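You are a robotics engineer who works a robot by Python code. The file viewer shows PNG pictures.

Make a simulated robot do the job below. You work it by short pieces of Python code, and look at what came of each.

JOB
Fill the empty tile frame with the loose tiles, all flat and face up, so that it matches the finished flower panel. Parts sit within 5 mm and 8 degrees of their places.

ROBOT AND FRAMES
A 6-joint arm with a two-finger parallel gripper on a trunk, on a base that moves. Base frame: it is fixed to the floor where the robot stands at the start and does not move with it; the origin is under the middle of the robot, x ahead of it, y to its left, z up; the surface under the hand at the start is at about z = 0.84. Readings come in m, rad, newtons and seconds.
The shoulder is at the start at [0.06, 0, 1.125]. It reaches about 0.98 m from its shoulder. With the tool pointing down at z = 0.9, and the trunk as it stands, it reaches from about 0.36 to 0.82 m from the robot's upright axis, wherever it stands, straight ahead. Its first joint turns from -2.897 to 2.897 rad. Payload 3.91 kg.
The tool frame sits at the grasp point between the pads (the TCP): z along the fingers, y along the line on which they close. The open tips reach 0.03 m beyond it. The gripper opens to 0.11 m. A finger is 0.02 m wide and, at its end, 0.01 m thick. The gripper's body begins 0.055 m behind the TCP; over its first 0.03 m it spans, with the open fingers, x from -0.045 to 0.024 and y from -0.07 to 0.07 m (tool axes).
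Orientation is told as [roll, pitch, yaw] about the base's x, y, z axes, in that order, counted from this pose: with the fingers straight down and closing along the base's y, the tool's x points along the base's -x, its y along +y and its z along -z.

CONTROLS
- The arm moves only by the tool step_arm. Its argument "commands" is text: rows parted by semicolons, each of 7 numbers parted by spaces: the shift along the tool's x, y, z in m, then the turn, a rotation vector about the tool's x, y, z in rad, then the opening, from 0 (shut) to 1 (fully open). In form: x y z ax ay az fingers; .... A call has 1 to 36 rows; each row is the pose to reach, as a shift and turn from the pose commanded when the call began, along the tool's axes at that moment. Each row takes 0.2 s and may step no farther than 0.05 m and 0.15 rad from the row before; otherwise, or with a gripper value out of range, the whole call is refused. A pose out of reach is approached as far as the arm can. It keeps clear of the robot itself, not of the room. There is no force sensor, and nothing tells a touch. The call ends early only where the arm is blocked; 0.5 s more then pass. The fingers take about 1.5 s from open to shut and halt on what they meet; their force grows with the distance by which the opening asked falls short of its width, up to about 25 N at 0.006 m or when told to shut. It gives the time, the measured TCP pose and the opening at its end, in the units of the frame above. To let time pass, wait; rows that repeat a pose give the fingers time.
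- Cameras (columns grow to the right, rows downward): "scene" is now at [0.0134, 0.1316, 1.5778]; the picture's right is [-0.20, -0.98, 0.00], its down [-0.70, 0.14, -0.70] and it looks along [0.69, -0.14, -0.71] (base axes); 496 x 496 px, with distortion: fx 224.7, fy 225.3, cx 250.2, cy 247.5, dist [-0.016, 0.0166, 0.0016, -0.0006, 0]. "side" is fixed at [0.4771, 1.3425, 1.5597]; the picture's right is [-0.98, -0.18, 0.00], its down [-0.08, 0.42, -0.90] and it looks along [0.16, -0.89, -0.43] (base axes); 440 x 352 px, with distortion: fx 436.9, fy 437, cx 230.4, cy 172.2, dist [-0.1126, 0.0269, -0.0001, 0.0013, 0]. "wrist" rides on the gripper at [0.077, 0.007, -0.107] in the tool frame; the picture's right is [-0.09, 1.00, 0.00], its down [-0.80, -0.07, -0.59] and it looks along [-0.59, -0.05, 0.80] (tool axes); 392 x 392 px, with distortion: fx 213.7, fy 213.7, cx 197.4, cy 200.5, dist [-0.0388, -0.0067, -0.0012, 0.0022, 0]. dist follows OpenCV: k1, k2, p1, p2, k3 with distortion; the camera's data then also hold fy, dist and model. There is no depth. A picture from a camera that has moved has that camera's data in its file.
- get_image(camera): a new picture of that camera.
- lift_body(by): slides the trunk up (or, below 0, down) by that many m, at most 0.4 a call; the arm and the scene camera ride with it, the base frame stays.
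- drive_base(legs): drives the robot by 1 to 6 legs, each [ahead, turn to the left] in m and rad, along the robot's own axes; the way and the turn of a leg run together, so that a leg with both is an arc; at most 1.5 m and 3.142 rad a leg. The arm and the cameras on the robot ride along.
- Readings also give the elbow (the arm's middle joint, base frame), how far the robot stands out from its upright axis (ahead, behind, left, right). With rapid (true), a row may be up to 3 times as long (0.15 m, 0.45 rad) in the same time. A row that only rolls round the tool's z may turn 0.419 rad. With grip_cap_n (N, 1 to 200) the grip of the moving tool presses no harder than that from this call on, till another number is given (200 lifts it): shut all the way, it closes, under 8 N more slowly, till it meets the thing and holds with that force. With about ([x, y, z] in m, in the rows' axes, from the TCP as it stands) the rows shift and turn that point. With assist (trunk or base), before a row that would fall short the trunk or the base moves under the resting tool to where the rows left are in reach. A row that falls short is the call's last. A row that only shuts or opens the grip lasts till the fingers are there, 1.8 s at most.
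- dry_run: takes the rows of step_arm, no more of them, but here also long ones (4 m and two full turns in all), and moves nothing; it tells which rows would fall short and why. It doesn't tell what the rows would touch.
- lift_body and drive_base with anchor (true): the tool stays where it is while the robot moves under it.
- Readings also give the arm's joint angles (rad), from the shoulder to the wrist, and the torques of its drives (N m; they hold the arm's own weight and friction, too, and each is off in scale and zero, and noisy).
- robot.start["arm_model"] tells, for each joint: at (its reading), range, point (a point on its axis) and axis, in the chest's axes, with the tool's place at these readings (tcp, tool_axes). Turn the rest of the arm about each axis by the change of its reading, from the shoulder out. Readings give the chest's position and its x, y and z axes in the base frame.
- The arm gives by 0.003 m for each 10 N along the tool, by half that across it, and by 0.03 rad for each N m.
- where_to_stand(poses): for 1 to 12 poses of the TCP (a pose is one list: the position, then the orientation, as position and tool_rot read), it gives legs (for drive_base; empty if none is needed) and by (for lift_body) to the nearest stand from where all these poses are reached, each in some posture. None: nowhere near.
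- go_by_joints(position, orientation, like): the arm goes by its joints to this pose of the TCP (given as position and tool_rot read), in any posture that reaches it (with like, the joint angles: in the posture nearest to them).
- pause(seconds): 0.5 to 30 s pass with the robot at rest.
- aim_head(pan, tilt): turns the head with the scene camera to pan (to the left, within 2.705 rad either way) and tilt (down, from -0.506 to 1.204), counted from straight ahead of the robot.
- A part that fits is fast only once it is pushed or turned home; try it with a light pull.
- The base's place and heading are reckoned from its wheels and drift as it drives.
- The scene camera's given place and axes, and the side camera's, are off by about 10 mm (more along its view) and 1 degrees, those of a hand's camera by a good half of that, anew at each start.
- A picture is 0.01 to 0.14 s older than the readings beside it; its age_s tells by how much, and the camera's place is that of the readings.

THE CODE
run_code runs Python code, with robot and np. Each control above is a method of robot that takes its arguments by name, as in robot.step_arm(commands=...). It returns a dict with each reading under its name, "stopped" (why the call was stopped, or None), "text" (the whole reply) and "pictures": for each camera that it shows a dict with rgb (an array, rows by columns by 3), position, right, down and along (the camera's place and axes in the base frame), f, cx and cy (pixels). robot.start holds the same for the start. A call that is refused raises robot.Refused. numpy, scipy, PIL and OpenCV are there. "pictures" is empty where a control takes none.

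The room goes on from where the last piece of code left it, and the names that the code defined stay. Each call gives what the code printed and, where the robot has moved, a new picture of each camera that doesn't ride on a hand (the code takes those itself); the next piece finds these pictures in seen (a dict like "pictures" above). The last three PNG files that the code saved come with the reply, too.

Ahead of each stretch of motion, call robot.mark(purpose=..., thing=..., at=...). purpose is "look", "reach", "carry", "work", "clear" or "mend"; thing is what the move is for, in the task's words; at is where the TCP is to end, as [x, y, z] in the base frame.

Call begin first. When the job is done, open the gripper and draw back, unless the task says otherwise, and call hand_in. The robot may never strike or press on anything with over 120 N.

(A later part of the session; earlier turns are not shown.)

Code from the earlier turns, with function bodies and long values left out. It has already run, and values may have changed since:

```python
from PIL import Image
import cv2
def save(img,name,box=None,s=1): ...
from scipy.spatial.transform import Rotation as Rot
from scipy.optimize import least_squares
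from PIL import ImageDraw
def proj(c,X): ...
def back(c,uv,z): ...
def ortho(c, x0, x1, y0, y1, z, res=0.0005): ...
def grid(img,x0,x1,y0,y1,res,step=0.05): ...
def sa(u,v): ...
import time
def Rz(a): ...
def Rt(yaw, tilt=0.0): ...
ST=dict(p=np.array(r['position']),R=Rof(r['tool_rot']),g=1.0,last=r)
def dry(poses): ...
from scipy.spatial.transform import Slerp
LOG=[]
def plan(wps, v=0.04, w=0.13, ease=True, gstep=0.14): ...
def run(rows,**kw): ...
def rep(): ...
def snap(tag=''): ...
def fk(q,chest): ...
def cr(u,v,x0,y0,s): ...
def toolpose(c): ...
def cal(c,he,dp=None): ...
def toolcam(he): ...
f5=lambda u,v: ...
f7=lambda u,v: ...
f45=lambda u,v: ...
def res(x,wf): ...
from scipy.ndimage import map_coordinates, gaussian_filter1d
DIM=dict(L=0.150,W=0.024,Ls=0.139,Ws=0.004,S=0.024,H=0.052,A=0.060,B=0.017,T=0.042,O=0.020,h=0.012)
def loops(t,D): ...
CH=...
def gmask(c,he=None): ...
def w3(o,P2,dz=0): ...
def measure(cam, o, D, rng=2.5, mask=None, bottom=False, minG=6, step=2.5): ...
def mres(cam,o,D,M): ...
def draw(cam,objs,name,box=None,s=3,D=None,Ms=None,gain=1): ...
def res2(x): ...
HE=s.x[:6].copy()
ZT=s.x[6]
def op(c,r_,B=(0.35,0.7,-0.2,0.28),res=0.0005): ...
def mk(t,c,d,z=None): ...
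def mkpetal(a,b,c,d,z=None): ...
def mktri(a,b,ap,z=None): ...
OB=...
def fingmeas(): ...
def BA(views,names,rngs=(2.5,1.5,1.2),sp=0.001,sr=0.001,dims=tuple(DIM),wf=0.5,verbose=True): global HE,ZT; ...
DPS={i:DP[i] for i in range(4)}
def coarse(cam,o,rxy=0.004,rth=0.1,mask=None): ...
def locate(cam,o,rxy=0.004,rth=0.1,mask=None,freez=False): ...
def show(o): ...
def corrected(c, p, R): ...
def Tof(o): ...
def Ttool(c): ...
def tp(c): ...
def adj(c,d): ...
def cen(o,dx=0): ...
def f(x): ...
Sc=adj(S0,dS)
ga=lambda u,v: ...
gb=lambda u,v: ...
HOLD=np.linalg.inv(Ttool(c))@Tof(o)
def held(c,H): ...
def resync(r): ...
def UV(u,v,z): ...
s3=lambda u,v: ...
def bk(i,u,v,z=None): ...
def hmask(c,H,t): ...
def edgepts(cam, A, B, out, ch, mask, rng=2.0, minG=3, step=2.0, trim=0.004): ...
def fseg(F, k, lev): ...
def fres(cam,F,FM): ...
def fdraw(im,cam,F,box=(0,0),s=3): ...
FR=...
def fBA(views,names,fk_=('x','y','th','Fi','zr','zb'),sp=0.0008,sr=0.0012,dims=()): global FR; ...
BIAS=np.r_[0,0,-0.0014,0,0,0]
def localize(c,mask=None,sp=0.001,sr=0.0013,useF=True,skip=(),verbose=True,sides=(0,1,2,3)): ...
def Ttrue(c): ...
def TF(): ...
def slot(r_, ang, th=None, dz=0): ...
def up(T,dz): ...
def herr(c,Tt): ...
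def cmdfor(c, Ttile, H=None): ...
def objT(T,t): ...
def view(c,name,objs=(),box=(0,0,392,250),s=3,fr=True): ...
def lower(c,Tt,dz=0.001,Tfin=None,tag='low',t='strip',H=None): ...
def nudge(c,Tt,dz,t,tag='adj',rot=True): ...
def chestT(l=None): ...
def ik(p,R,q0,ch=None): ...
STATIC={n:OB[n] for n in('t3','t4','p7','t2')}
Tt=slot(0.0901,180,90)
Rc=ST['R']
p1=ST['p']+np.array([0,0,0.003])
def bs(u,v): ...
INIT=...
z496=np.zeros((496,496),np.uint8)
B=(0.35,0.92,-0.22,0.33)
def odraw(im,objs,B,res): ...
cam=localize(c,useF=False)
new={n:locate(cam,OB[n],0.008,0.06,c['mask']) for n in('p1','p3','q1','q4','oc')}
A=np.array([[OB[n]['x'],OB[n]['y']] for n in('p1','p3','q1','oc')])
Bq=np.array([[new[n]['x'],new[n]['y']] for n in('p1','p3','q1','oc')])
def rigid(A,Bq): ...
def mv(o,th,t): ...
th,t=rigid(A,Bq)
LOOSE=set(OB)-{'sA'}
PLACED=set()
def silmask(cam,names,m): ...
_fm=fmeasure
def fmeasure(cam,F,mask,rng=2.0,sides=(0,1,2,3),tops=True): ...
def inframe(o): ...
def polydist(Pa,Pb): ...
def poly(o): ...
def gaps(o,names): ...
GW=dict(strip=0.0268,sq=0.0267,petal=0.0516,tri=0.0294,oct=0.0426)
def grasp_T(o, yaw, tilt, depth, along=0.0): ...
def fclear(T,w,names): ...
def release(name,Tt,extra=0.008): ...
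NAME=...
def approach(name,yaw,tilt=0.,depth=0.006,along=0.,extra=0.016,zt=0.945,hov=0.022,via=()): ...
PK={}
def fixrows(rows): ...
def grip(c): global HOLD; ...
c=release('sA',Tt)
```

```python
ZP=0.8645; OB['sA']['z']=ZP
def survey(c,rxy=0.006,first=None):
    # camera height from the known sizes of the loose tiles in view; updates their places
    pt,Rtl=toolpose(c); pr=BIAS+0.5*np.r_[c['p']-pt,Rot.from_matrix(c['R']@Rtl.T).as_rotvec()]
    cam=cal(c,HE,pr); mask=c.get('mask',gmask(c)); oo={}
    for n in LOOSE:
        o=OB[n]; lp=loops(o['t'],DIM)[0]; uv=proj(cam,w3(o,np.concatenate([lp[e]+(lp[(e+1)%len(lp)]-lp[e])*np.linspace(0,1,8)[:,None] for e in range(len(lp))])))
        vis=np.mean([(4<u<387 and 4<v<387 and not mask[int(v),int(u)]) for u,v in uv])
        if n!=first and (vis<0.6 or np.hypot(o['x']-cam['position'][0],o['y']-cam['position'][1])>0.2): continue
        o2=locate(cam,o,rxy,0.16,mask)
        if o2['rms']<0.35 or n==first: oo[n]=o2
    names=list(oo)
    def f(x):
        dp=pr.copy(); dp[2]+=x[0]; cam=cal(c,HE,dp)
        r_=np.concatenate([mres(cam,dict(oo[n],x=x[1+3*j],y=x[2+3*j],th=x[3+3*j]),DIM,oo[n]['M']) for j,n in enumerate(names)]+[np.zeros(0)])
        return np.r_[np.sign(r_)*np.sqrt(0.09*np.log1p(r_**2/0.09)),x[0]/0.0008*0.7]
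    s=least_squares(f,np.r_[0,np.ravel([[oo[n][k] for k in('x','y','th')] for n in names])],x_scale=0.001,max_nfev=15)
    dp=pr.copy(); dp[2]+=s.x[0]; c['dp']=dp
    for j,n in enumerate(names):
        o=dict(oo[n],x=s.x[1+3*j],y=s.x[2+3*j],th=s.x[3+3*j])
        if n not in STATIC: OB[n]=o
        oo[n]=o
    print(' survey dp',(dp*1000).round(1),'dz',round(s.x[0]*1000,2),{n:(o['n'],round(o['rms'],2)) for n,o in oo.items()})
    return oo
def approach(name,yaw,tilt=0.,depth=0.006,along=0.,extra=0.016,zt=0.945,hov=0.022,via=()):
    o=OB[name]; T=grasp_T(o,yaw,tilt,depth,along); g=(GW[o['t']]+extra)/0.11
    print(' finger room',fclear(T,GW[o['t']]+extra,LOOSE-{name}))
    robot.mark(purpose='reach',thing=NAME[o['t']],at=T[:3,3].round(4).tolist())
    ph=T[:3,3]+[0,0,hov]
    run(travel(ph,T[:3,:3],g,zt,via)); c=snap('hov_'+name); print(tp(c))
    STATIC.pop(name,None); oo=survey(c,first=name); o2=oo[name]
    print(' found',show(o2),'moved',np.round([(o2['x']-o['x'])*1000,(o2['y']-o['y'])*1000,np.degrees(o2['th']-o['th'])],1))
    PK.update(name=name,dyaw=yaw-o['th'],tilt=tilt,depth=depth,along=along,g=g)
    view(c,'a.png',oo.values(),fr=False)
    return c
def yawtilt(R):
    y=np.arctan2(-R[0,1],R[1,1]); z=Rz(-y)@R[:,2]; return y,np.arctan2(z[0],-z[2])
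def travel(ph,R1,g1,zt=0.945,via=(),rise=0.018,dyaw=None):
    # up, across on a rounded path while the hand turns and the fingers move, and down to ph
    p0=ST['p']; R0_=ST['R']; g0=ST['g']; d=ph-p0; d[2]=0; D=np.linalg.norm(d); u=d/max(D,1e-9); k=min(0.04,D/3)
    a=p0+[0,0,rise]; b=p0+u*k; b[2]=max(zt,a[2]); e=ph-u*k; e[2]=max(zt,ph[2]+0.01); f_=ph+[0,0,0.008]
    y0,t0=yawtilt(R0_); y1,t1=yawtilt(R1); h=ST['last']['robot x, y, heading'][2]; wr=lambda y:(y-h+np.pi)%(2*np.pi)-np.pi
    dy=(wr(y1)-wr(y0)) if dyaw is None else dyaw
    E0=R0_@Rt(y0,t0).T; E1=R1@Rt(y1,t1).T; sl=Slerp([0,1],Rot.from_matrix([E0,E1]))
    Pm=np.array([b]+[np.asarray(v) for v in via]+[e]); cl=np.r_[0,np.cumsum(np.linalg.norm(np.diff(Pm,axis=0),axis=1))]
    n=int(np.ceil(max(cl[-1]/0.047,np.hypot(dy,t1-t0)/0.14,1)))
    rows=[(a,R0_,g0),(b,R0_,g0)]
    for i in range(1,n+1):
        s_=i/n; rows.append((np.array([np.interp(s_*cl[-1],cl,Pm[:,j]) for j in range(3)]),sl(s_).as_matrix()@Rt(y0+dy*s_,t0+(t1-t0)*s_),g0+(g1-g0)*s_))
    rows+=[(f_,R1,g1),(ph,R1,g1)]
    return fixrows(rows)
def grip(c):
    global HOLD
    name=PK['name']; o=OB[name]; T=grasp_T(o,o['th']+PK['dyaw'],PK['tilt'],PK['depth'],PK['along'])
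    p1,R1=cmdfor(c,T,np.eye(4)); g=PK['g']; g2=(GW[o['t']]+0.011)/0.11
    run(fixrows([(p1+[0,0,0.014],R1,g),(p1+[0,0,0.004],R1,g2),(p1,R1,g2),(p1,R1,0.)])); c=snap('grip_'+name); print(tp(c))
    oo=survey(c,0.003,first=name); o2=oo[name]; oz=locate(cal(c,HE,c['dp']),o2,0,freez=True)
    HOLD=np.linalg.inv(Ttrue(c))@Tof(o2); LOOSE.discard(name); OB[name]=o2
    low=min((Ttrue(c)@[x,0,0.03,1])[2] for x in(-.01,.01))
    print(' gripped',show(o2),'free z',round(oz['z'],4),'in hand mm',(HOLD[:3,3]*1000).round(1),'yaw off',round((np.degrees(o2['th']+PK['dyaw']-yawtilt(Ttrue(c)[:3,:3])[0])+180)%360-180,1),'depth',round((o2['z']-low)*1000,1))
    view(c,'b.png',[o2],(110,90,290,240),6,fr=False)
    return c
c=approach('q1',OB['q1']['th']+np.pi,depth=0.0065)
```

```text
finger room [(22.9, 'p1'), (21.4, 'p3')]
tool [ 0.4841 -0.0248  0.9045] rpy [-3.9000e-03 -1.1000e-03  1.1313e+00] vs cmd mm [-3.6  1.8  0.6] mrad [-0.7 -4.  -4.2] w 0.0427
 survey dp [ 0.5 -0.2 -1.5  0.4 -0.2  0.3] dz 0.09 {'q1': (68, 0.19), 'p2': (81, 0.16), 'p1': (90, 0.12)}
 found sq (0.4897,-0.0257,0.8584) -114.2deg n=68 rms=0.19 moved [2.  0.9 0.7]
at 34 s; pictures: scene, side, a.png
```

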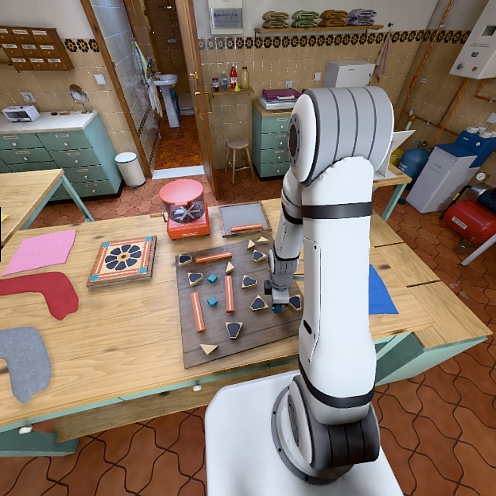

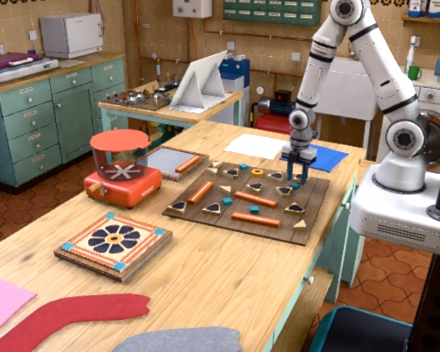

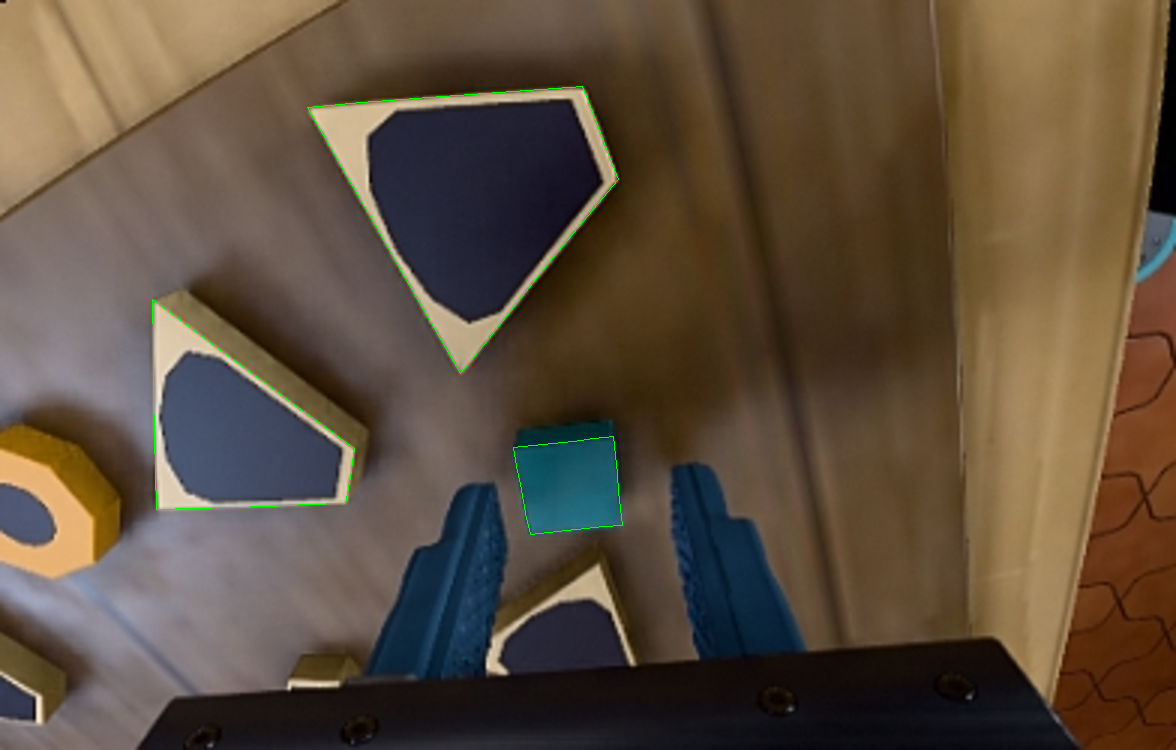

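```python
c=grip(c); rep()
for nm,a in(('SW',135),('SE',-135)):
    Tt=slot(0.0900*np.sqrt(2),a,-90 if a>0 else 90); Tn=Tt@np.linalg.inv(HOLD)
    print(nm,Tn[:3,3].round(4),np.degrees(yawtilt(Tn[:3,:3])).round(1),dry([(Tn[:3,3]+[0,0,.055],Tn[:3,:3],0),(Tn[:3,3]+[0,0,.02],Tn[:3,:3],0),(Tn[:3,3],Tn[:3,:3],0)]))
```

```text
tool [ 0.4915 -0.0273  0.8828] rpy [0.0057 0.0062 1.15  ] vs cmd mm [-1.2 -0.1 -0.1] mrad [-3.6  3.4 -1.5] w 0.0258
 survey dp [ 0.   0.1 -1.  -1.   0.1  0. ] dz -0.01 {'q1': (31, 0.15), 'p2': (82, 0.16), 'p1': (94, 0.14)}
 gripped sq (0.4877,-0.0257,0.8584) -114.4deg n=31 rms=0.15 free z 0.8591 in hand mm [ 0.   4.  23.4] yaw off -0.3 depth 6.7
t 35.2 p [ 0.4916 -0.0271  0.8836] rpy [0.005, 0.008, 1.15] err mm [-1.2  0.1  0.7] mrad [-5.5  3.6 -1.5] w 0.0258 base [0.1084, 0.1066, -0.26] chest z 1.1244 q [0.075, 0.552, 0.0, 2.414, -0.035, 0.183, -1.449]
SW [ 0.9281 -0.0236  0.8878] [75.  -0.4] every row is in reach
SE [ 0.8725 -0.1954  0.8878] [-105.    -0.4] every row is in reach
at 35 s; pictures: scene, side, b.png
```

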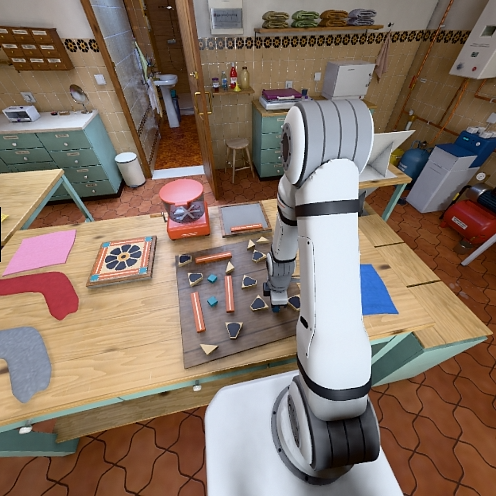

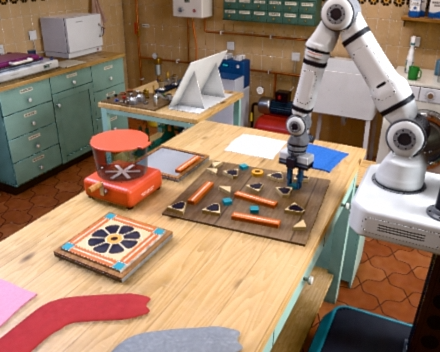

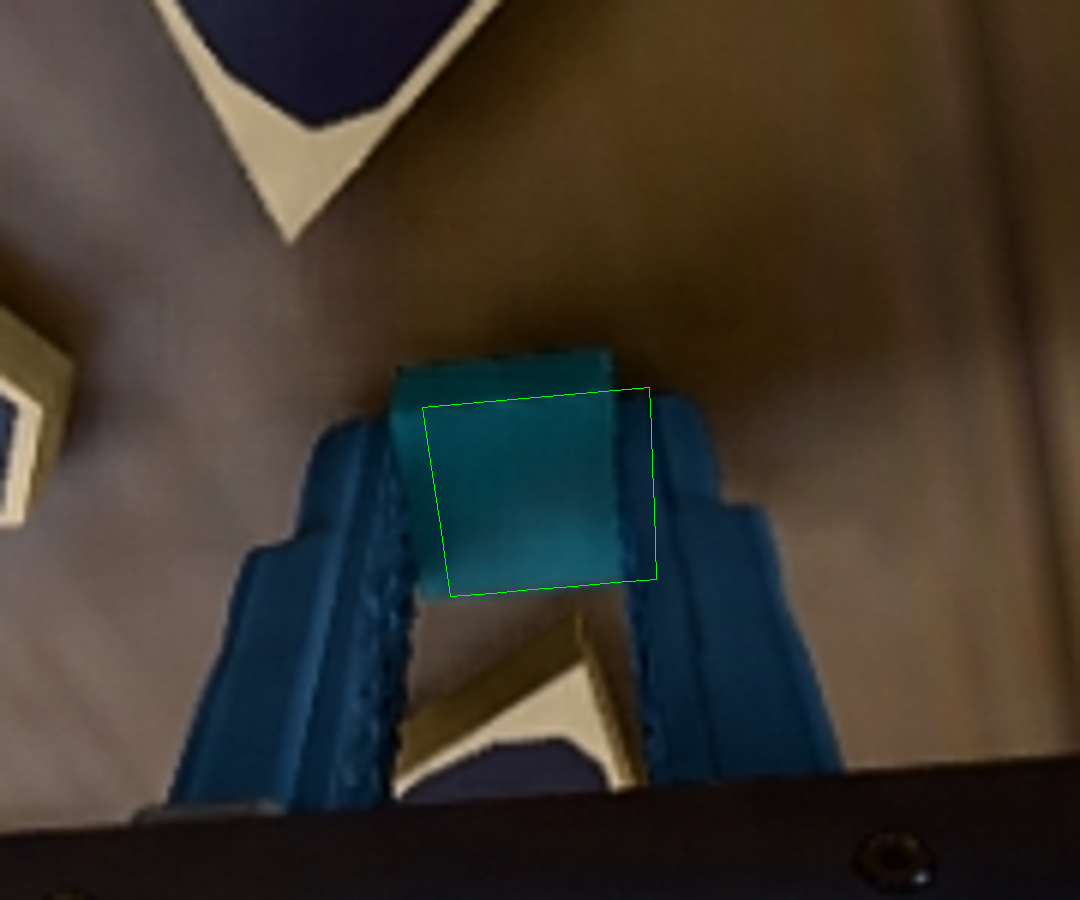

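```python
def centre_hold(H,t,raw=False):
    H=H.copy(); H[1,3]=-0.0001
    # the gripped faces lie flat on the pads
    e=H[:3,0] if abs(H[1,0])<0.7 else H[:3,1]; n=H[:3,2]
    a=np.arcsin(np.clip(e[1],-1,1)); best=min((abs((Rot.from_rotvec(n*s*a).as_matrix()@e)[1]),s) for s in(1,-1))[1]
    H[:3,:3]=Rot.from_rotvec(n*best*a*0.7).as_matrix()@H[:3,:3]
    return H
HOLD=centre_hold(HOLD,'sq'); print(HOLD.round(4))
OFF=np.array([-0.0007,-0.0004,-0.002])   # usual (seen - commanded) offset at this stand
KB=[0.5]
def cmdfor(c,Ttile,H=None,k=None):
    k=KB[0] if k is None else k
    Tn=Ttile@np.linalg.inv(HOLD if H is None else H); Tc=Ttrue(c); e=Tc[:3,3]-c['pc']
    a=Rot.from_matrix(Tc[:3,:3]@c['Rc'].T).as_rotvec()
    return Tn[:3,3]-(k*e+(1-k)*OFF), Rot.from_rotvec(-a*k).as_matrix()@Tn[:3,:3]
def fpose(x,y,th,dz=0):
    T=np.eye(4); T[:3,:3]=Rz(np.radians(th)); T[:3,3]=np.array([x,y,dz])/1000; return TF()@T
def look(tag,name,Tt):
    t=OB[name]['t']; c=snap(tag+'_'+name); c['mask']=hmask(c,HOLD,t); localize(c); d,a=herr(c,Tt)
    o=objT(Ttrue(c)@HOLD,t); oc_=locate(cal(c,HE,c['dp']),o,0) if abs(c['R'][2,2])>0 else o
    print(' seen-cmd',((Ttrue(c)[:3,3]-c['pc'])*1000).round(1),'held at',np.round(inframe(o),1),'slip',np.round(np.subtract(inframe(oc_),inframe(o)),1),'gaps',gaps(o,PLACED),'w',c['w'],'tq',ST['last']['joint torques'][1])
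    view(c,'c.png',[STATIC[n] for n in PLACED]+[o])
    return c
def carry(name,Th,Tt,zt=0.945,via=(),dyaw=None):
    Tn=Th@np.linalg.inv(HOLD)
    robot.mark(purpose='carry',thing=NAME[OB[name]['t']]+' into the tile frame',at=(Tt@np.linalg.inv(HOLD))[:3,3].round(4).tolist())
    run(travel(Tn[:3,3]-OFF,Tn[:3,:3],0.,zt,via,dyaw=dyaw)); return look('car',name,Tt)
def step(c,name,Ts,Tt,k=0.8):
    rows=[]
    for T in Ts: p,R=cmdfor(c,T,k=k); rows.append((p,R,0.))
    run(fixrows(rows)); return look('stp',name,Tt)
Tt=fpose(-90.1,89.5,-90)
c=carry('q1',fpose(-87,90.5,-90,20),Tt)
```

```text
[[ 1.00e+00  1.70e-03  7.10e-03  0.00e+00]
 [ 1.70e-03 -1.00e+00  5.30e-03 -1.00e-04]
 [ 7.10e-03 -5.30e-03 -1.00e+00  2.34e-02]
 [ 0.00e+00  0.00e+00  0.00e+00  1.00e+00]]
 loc dp [-0.2  0.8 -0.3  0.1  1.1  0.3] sd [0.79 0.46 0.47] med|r| 0.09 {'t4': (23, 0.08), 'sA': (9, 1.2)} [(1, 1, 53, -0.03), (1, 0, 53, -0.02)]
 held tile off target (frame axes) mm [ 1.95  2.36 17.03] mrad [ 1.  -1.1  0.3]
 seen-cmd [-1.5  1.2 -5. ] held at [-88.1  91.9 -90. ] slip [ 0.  -0.3  1.9] gaps {'sA': 4.0, 'rimW': -1.3, 'rimS': 2.4} w 0.0255 tq -31.79
at 39 s; pictures: scene, side, c.png
```

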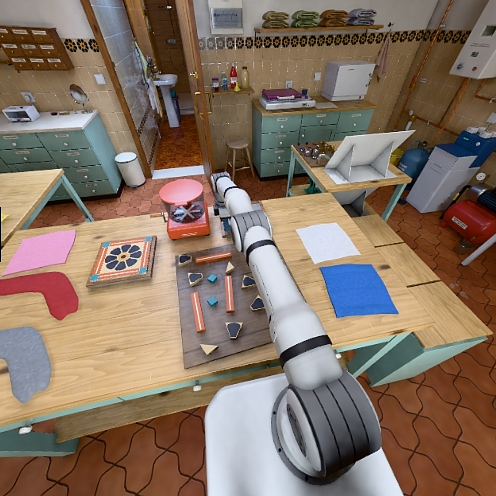

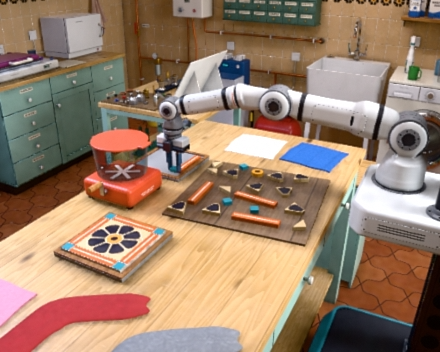

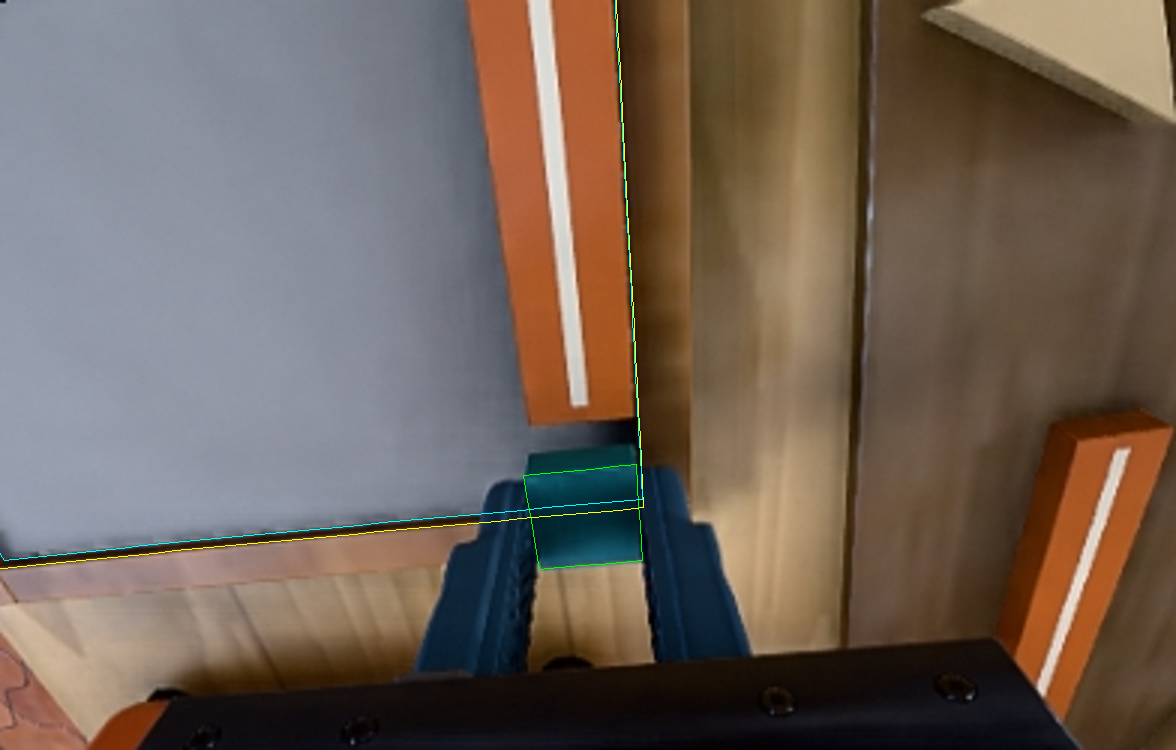

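```python
def measure(cam,o,D,rng=2.5,mask=None,bottom=False,minG=6,step=2.5):
    img=cam['rgb'].astype(float); out=[]
    if mask is None: mask=gmask(cam)
    ss=np.arange(-rng-1,rng+1.01,0.25); H_,W_=mask.shape
    for li,lp in enumerate(loops(o['t'],D)):
        ch=img@np.array(CH[o['t']][li],float); n=len(lp)
        for e in range(n):
            a,b=lp[e],lp[(e+1)%n]; Ln=np.linalg.norm(b-a); dn=np.array([b[1]-a[1],a[0]-b[0]])/Ln
            m=min(0.4,0.0018/Ln); ts=np.linspace(m,1-m,max(3,int(Ln/0.0005)))
            P2=a+(b-a)*ts[:,None]; uv=proj(cam,w3(o,P2))
            ok=(uv[:,0]>4)&(uv[:,0]<W_-5)&(uv[:,1]>4)&(uv[:,1]<H_-5)
            if not ok.any(): continue
            ts,P2,uv=ts[ok],P2[ok],uv[ok]; ok=mask[np.round(uv[:,1]).astype(int),np.round(uv[:,0]).astype(int)]==0
            if not ok.any(): continue
            ts,P2,uv=ts[ok],P2[ok],uv[ok]
            st=step*(2.5 if Ln>0.1 else 1) if Ln>0.006 else 0.5
            cl=np.r_[0,np.cumsum(np.linalg.norm(np.diff(uv,axis=0),axis=1))]; _,ix=np.unique(np.floor(cl/st),return_index=True)
            ts,P2,uv=ts[ix],P2[ix],uv[ix]
            tg=proj(cam,w3(o,P2+(b-a)*1e-3))-uv; tg/=np.linalg.norm(tg,axis=1)[:,None]
            nn=np.c_[tg[:,1],-tg[:,0]]; nn*=np.sign(((proj(cam,w3(o,P2+dn*1e-3))-uv)*nn).sum(1))[:,None]
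            pts=uv[:,None,None]+ss[None,None,:,None]*nn[:,None,None]+np.array([-.8,0,.8])[None,:,None,None]*tg[:,None,None]
            G=-gaussian_filter1d(map_coordinates(ch,[pts[...,1],pts[...,0]],order=1,mode='nearest').mean(1),2.0,order=1,axis=1)*4
            for j,g in enumerate(G):
                i=np.argmax(g[4:-4])+4
                if g[i]<minG or g[i]<g[i-1] or g[i]<g[i+1]: continue
                d=ss[i]+0.25*0.5*(g[i-1]-g[i+1])/(g[i-1]-2*g[i]+g[i+1]-1e-9)
                out.append([li,e,ts[j],0,*(uv[j]+d*nn[j]),*nn[j]])
    return np.array(out).reshape(-1,8)
def draw(cam,objs,name,box=None,s=3,D=None,Ms=None,gain=1):
    D=D or DIM; box=box or (0,0,392,250)
    im=Image.fromarray(np.clip(cam['rgb']*float(gain),0,255).astype(np.uint8)).crop(box); im=im.resize((int(im.width*s),int(im.height*s)),Image.BICUBIC); d=ImageDraw.Draw(im)
    T=lambda uv:[tuple(p) for p in (uv+.5-np.array(box[:2]))*s-.5]
    for o in objs:
        for lp in loops(o['t'],D):
            n=len(lp)
            for e in range(n):
                uv=proj(cam,w3(o,lp[e]+(lp[(e+1)%n]-lp[e])*np.linspace(0,1,16)[:,None])); uv=uv[uv[:,0]>-500]
                if len(uv)>1: d.line(T(uv),fill=(0,255,0))
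    if name: im.save(name)
    return im
def edgerep(cam,o,mask):
    M=measure(cam,o,DIM,1.8,mask); r_=mres(cam,o,DIM,M)
    return {(int(l),int(e)):(int(((M[:,0]==l)&(M[:,1]==e)).sum()),round(float(np.median(r_[(M[:,0]==l)&(M[:,1]==e)])),2)) for l,e in sorted(set(map(tuple,M[:,:2])))}
cam=localize(c); herr(c,Tt); print(edgerep(cam,STATIC['sA'],c['mask']))
print(np.round(inframe(locate(cam,STATIC['sA'],0,mask=c['mask'])),1))
view(c,'a.png',[STATIC['sA']],(120,100,260,220),8)
```

```text
loc dp [-0.8  1.2 -0.5  0.   1.3 -0.2] sd [0.08 0.11 0.23] med|r| 0.1 {'t4': (30, 0.06), 'sA': (102, 0.14)} [(1, 1, 54, -0.07), (1, 0, 53, -0.03)]
 held tile off target (frame axes) mm [ 1.26  2.54 16.82] mrad [ 0.9 -1.  -0.1]
{(0, 0): (22, 0.05), (0, 2): (23, 0.21), (0, 3): (13, 1.41), (1, 0): (21, 0.09), (1, 2): (21, -0.07), (1, 3): (3, 0.88)}
[-90.1  -1.5  89.7]
at 39 s; pictures: a.png
```

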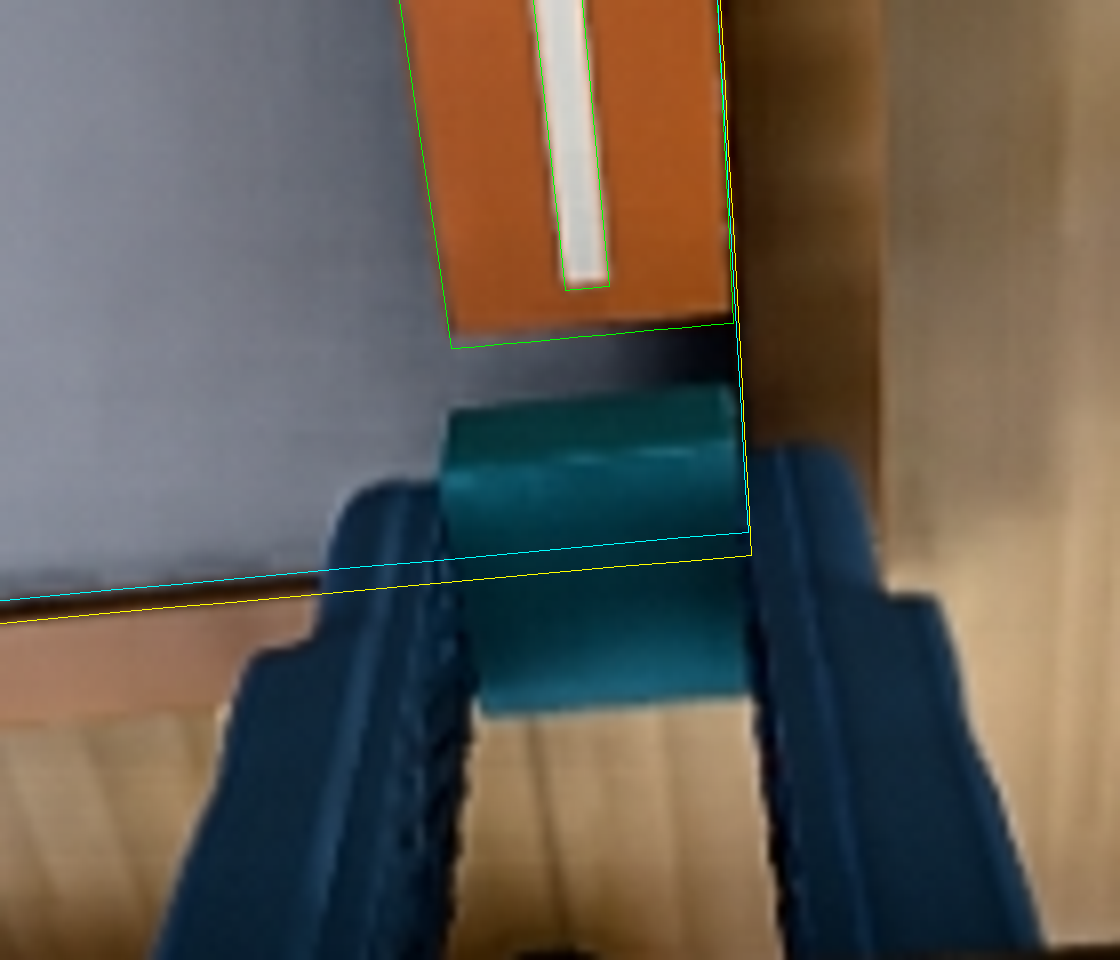

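```python
print([(i,c_['tag']) for i,c_ in enumerate(LOG)][8:])
for i in range(8,14): LOG[i]['vis']=['t2','t3','t4','p7']
for i in(14,17): LOG[i]['vis']=['t2','t3','t4','p7','sA']
_snap=snap
def snap(tag=''):
    c=_snap(tag); c['vis']=list(STATIC); c['id']=len(LOG)-1; return c
def gBA(views,fk_=('x','y','th','Fi','zr','zb'),he=False,zp=True,sp=0.0009,sr=0.0012,dims=(),rngs=(2.0,1.3),fixed=()):
    global FR,HE,ZP,PLACED
    P0=set(PLACED); HE0=HE.copy()
    for rg in rngs:
        MM=[];FM={}
        for i in views:
            c=LOG[i]; cam=cal(c,HE,c.get('dp',DPS.get(i))); m=c.get('mask',None); m=gmask(c) if m is None else m
            for n in c['vis']:
                if n not in STATIC: continue
                M=measure(cam,STATIC[n],DIM,rg,m,minG=7)
                if len(M)>3: MM.append((i,n,M))
            PLACED=P0&set(c['vis']); FM[i]=fmeasure(cam,FR,m,rg); PLACED=P0
        names=sorted({n for _,n,_ in MM}); nv=len(views); nf=len(fk_); nd=len(dims)
        pri=np.array([BIAS+0.5*np.r_[LOG[i]['p']-toolpose(LOG[i])[0],Rot.from_matrix(LOG[i]['R']@toolpose(LOG[i])[1].T).as_rotvec()] for i in views])
        def un(x):
            F=dict(FR,**dict(zip(fk_,x[7:7+nf]))); D=dict(DIM,**dict(zip(dims,x[7+nf:7+nf+nd]))); y=x[7+nf+nd:]; dp=y[:6*nv].reshape(-1,6); oo=y[6*nv:].reshape(-1,3)
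            return x[:6],x[6],F,D,dp,{n:dict(STATIC[n],x=o[0],y=o[1],th=o[2],z=x[6] if n in PLACED else ZT) for n,o in zip(names,oo)}
        x0=np.r_[HE,ZP,[FR[k] for k in fk_],[DIM[k] for k in dims],np.concatenate([LOG[i].get('dp',DPS.get(i)) for i in views]),np.ravel([[STATIC[n][k] for k in('x','y','th')] for n in names])]
        def f(x):
            h_,zp_,F,D,dp,oo=un(x); cs={i:cal(LOG[i],h_,dp[j]) for j,i in enumerate(views)}
            r_=np.concatenate([mres(cs[i],oo[n],D,M) for i,n,M in MM]+[fres(cs[i],F,FM[i]) for i in views]); r_=np.sign(r_)*np.sqrt(2*0.09*(np.sqrt(1+r_**2/0.09)-1))
            return np.r_[r_,((dp-pri)[:,:3]/sp*.5).ravel(),((dp-pri)[:,3:]/sr*.5).ravel(),(h_-HE0)/(np.r_[[0.0005]*3,[0.002]*3] if he else 1e-6)*.5,(zp_-(ZT+0.006))/(0.0007 if zp else 1e-6)*.5,(zp_-F['zb']-0.014)/0.0005*.5,(x-x0)[7:]*20]
        s=least_squares(f,x0,x_scale=0.001,max_nfev=10)
        HE,ZP,FR,D,dp,oo=un(s.x); HE=HE.copy(); OB.update(oo); STATIC.update(oo); DIM.update(D)
        for j,i in enumerate(views): LOG[i]['dp']=dp[j].copy()
    sd_=np.sqrt(np.diag(np.linalg.pinv(s.jac.T@s.jac)))*0.4
    print('rms',np.sqrt(np.mean(s.fun**2)).round(3),'HE',(HE*1000).round(1),'ZP',round(ZP,4),{k:round(float(v),4) for k,v in FR.items()},'sd',(sd_[6:7+nf]*1000).round(2),{k:round(DIM[k]*1000,2) for k in dims})
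    print('mean dp-prior',((dp-pri).mean(0)*1000).round(2),'sd',((dp-pri).std(0)*1000).round(2))
    for n in names:
        if n in PLACED: print(' ',n,np.round(inframe(OB[n]),1),gaps(OB[n],PLACED))
t0=time.time(); gBA([8,9,10,11,12,13,14,17]); print(time.time()-t0)
Tt=fpose(-90.1,89.5,-90)
cam=localize(c); herr(c,Tt); print(edgerep(cam,STATIC['sA'],c['mask']))
```

```text
[(8, 'fr1'), (9, 'fr2'), (10, 'hovA'), (11, 'low'), (12, 'adj'), (13, 'adj2'), (14, 'rel_sA'), (15, 'hov_q1'), (16, 'grip_q1'), (17, 'car_q1')]
rms 0.127 HE [  1.    1.4  -8.4   5.4  -1.  -10.8] ZP 0.8637 {'x': 0.9879, 'y': -0.1325, 'th': -0.2668, 'Fi': 0.1045, 'Fo': 0.118, 'zr': 0.8551, 'zb': 0.8497} sd [0.24 0.3  0.26 0.51 0.13 0.28 0.28] {}
mean dp-prior [ 0.   -0.    0.05  0.09 -0.17 -0.02] sd [0.53 0.51 0.36 0.22 0.62 0.61]
  sA [-90.6  -0.9  89.7] {'rimS': 0.1}
14.349197149276733
 loc dp [-0.7  1.9  0.2  0.2  1.2  0.5] sd [0.08 0.11 0.22] med|r| 0.1 {'t4': (31, 0.06), 'sA': (102, 0.13)} [(1, 1, 52, -0.03), (1, 0, 51, -0.01)]
 held tile off target (frame axes) mm [ 0.65  2.33 18.32] mrad [ 1.1 -1.   0.4]
{(0, 0): (22, -0.16), (0, 2): (22, -0.0), (0, 3): (13, 0.32), (1, 0): (21, 0.05), (1, 2): (21, -0.1), (1, 3): (3, -0.21)}
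at 39 s; pictures: none, as the robot has not moved
```

```python
Tt=fpose(-90.3,89.8,-90)
c=step(c,'q1',[fpose(-88.5,89.4,-90,17),fpose(-88.5,89.4,-90,10),fpose(-89,89.4,-90,4),fpose(-89.6,89.6,-90,1.5)],Tt,k=0.6)
```

```text
loc dp [ 0.6  0.6 -0.9 -0.1 -0.2  0.2] sd [0.07 0.1  0.21] med|r| 0.09 {'t4': (26, 0.07), 'sA': (92, 0.11)} [(1, 1, 55, -0.07), (1, 0, 56, 0.04)]
 held tile off target (frame axes) mm [ 0.71 -0.07  2.43] mrad [ 1.3 -0.2  1. ]
 seen-cmd [-1.4  1.3 -2.5] held at [-89.6  89.7 -89.9] slip [ 0.  -0.   0.5] gaps {'sA': 2.4, 'rimW': 1.4, 'rimS': 1.5} w 0.0255 tq -31.15
at 40 s; pictures: scene, side, c.png
```

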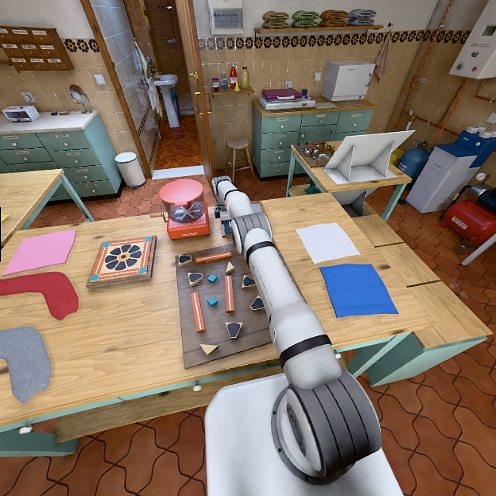

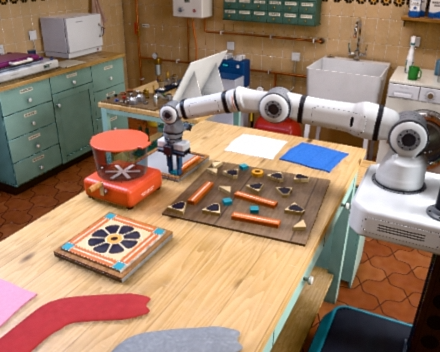

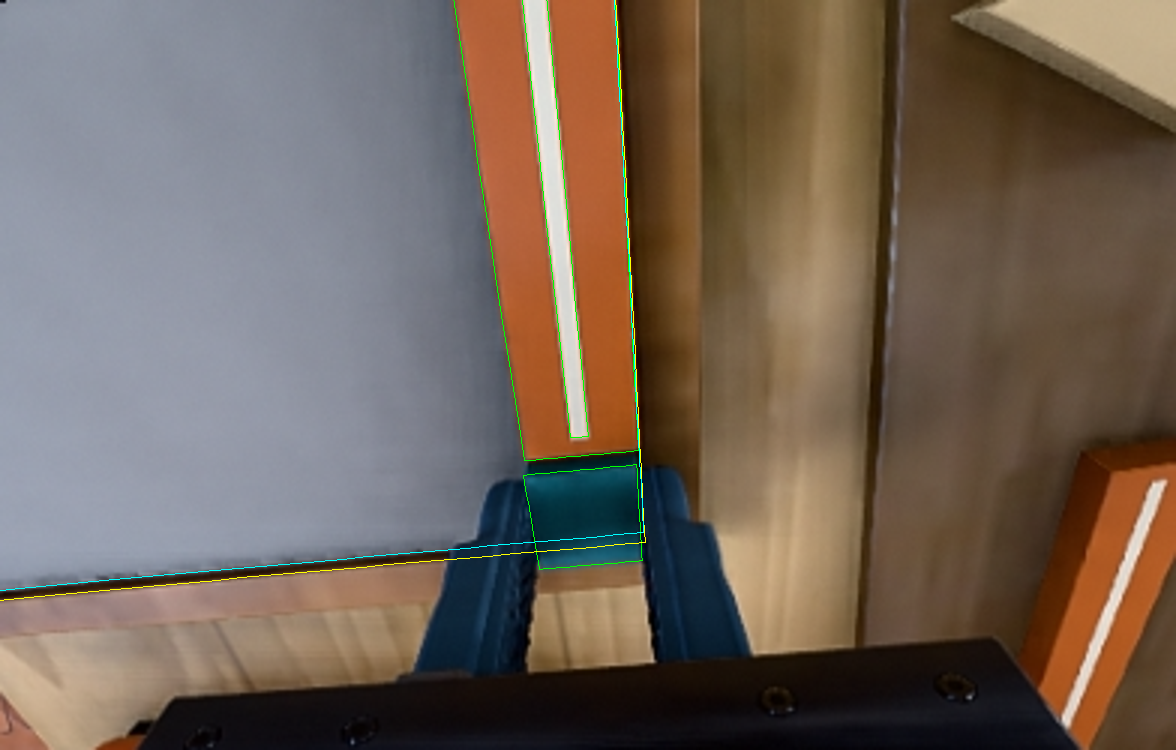

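```python
c=release('q1',Tt); view(c,'c.png',[OB['q1'],OB['sA']],(120,100,260,220),8)
OFF=np.array([-0.001,0.0004,-0.002])
c=approach('q2',OB['q2']['th']+np.pi/2,depth=0.0065)
```

```text
loc dp [-0.1  1.2 -0.5 -0.3  0.9  0.6] sd [0.06 0.1  0.2 ] med|r| 0.1 {'t4': (26, 0.09), 'sA': (110, 0.12)} [(1, 1, 51, -0.06), (1, 0, 57, 0.02)]
 released q1 sq (0.9254,-0.0221,0.8637) -104.8deg n=80 rms=0.22 in frame [-89.4  90.  -89.5] target [-90.3  89.8 -90. ] gaps {'sA': 2.5, 'rimW': 1.0, 'rimS': 1.7} free z 0.8639
 finger room [(22.5, 'sB'), (23.8, 'sC')]
tool [0.6017 0.1675 0.9025] rpy [ 3.10e-03 -4.00e-04  1.73e+00] vs cmd mm [-0.3 -0.4 -1.4] mrad [-0.1  3.2 -3.9] w 0.0427
 survey dp [-0.1  0.4 -1.  -1.1 -0.8 -0. ] dz 0.33 {'p6': (124, 0.15), 'q2': (75, 0.23), 'q3': (89, 0.29), 'p4': (149, 0.12)}
 found sq (0.6049,0.1658,0.8584) 13.1deg n=75 rms=0.23 moved [ 3.  -2.2  3.8]
at 44 s; pictures: scene, side, c.png, a.png
```

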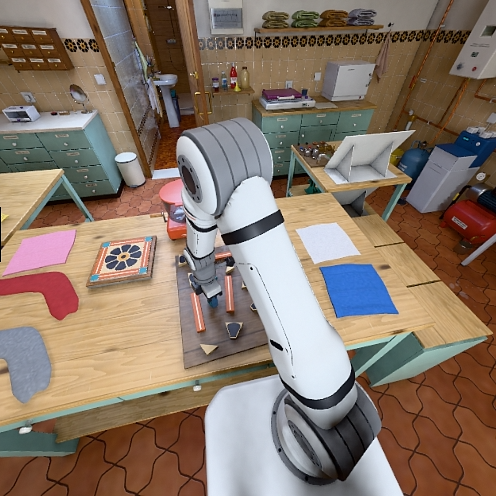

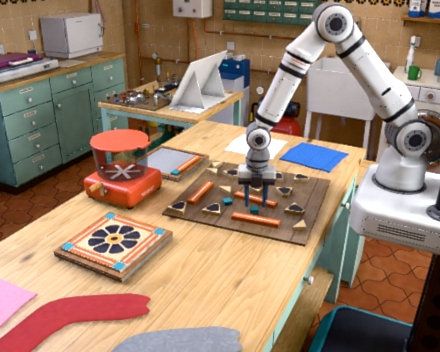

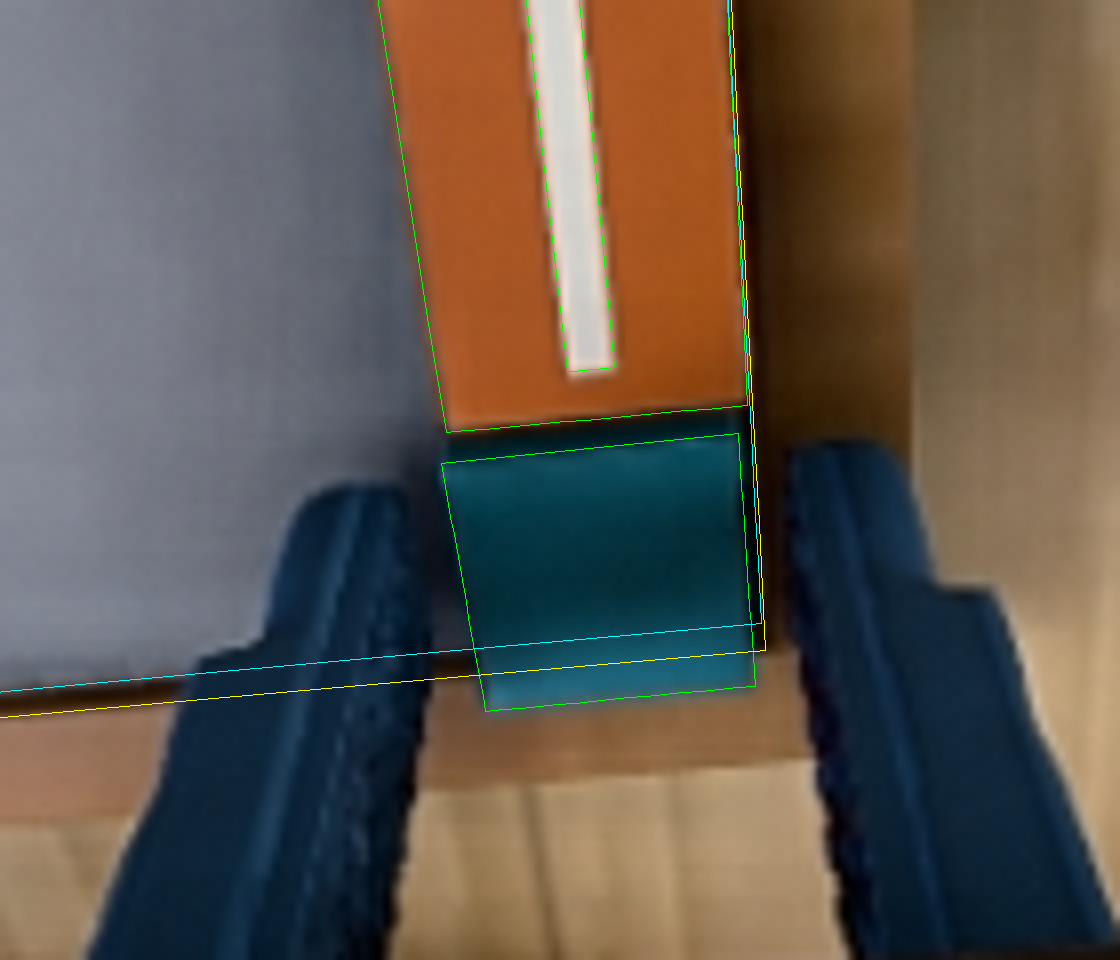

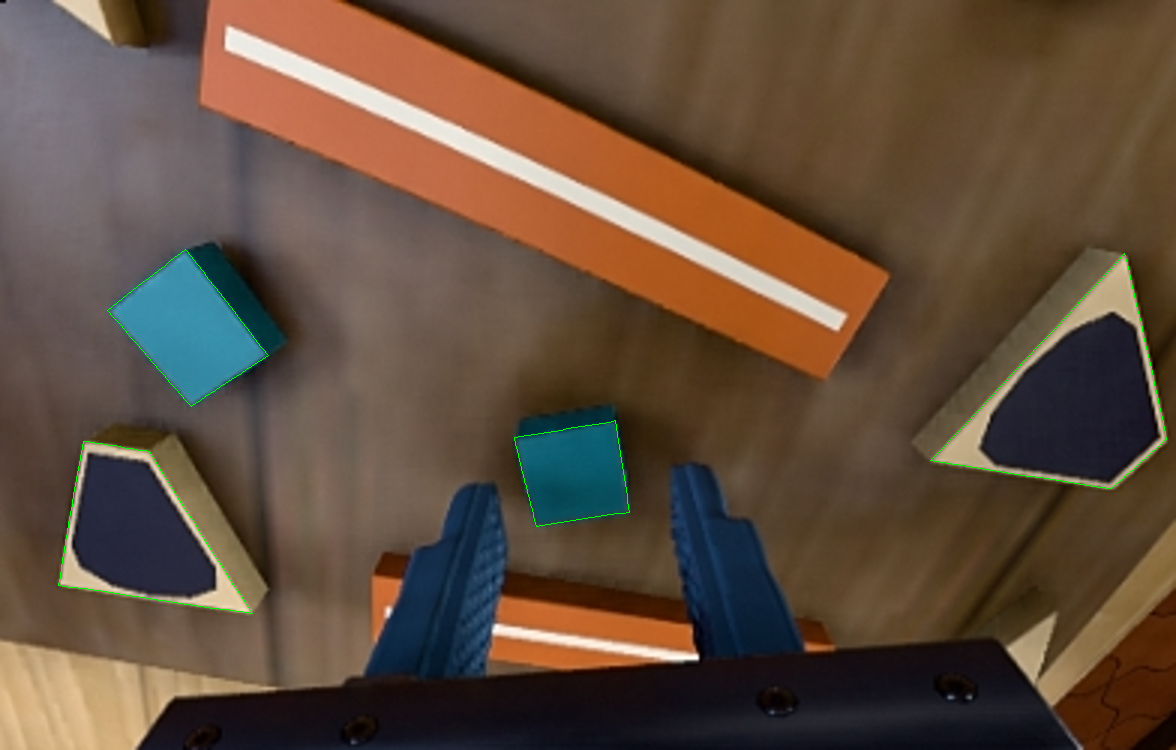

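```python
cam=cal(c,HE,c['dp'])
for n in('sC','sB'):
    o=locate(cam,OB[n],0.008,0.08); print(n,show(o),edgerep(cam,o,gmask(c))); OB[n]=o
c=grip(c); HOLD=centre_hold(HOLD,'sq')
Tt=fpose(-90.3,-90.0,0)
c=carry('q2',fpose(-88,-91,0,21),Tt)
```

```text
sC strip (0.6102,0.0994,0.8584) -19.1deg n=281 rms=0.35 {(0, 0): (36, 0.26), (0, 1): (15, 0.61), (0, 2): (31, 0.03), (0, 3): (11, 1.05), (1, 0): (36, -0.03), (1, 1): (3, -0.21), (1, 2): (36, 0.1), (1, 3): (4, -0.17)}
sB strip (0.5818,0.2261,0.8584) -7.6deg n=34 rms=0.18 {(0, 2): (9, -0.24), (1, 0): (5, -0.15), (1, 2): (7, 0.06)}
tool [0.608  0.1646 0.8821] rpy [0.0032 0.0021 1.8049] vs cmd mm [ 2.4 -1.  -2.1] mrad [-3.3  3.8  3. ] w 0.0257
 survey dp [-0.7  0.9  0.1  0.2 -0.6  0.1] dz 0.54 {'p6': (130, 0.15), 'q2': (31, 0.15), 'sC': (291, 0.23), 'q3': (101, 0.23)}
 gripped sq (0.6027,0.1649,0.8584) 13.7deg n=31 rms=0.15 free z 0.8584 in hand mm [-0.4  4.5 23.8] yaw off 0.3 depth 6.3
 loc dp [-1.1 -1.  -0.5  0.3  0.4 -1.2] sd [0.15 0.12 0.14] med|r| 0.11 {'t3': (53, 0.12), 'p7': (25, 0.19), 'sA': (12, 0.14)} [(0, 1, 18, 0.06), (0, 0, 16, 0.01), (3, 0, 87, 0.05)]
 held tile off target (frame axes) mm [ 2.64 -3.22 19.8 ] mrad [ 0.5  4.9 -2.4]
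 seen-cmd [-1.1 -1.9 -3.2] held at [-87.7 -93.2  -0.1] slip [-0.  -0.3  0.9] gaps {'sA': 4.0, 'rimS': 3.5, 'rimE': -2.1} w 0.0257 tq -31.63
at 49 s; pictures: scene, side, b.png, c.png
```

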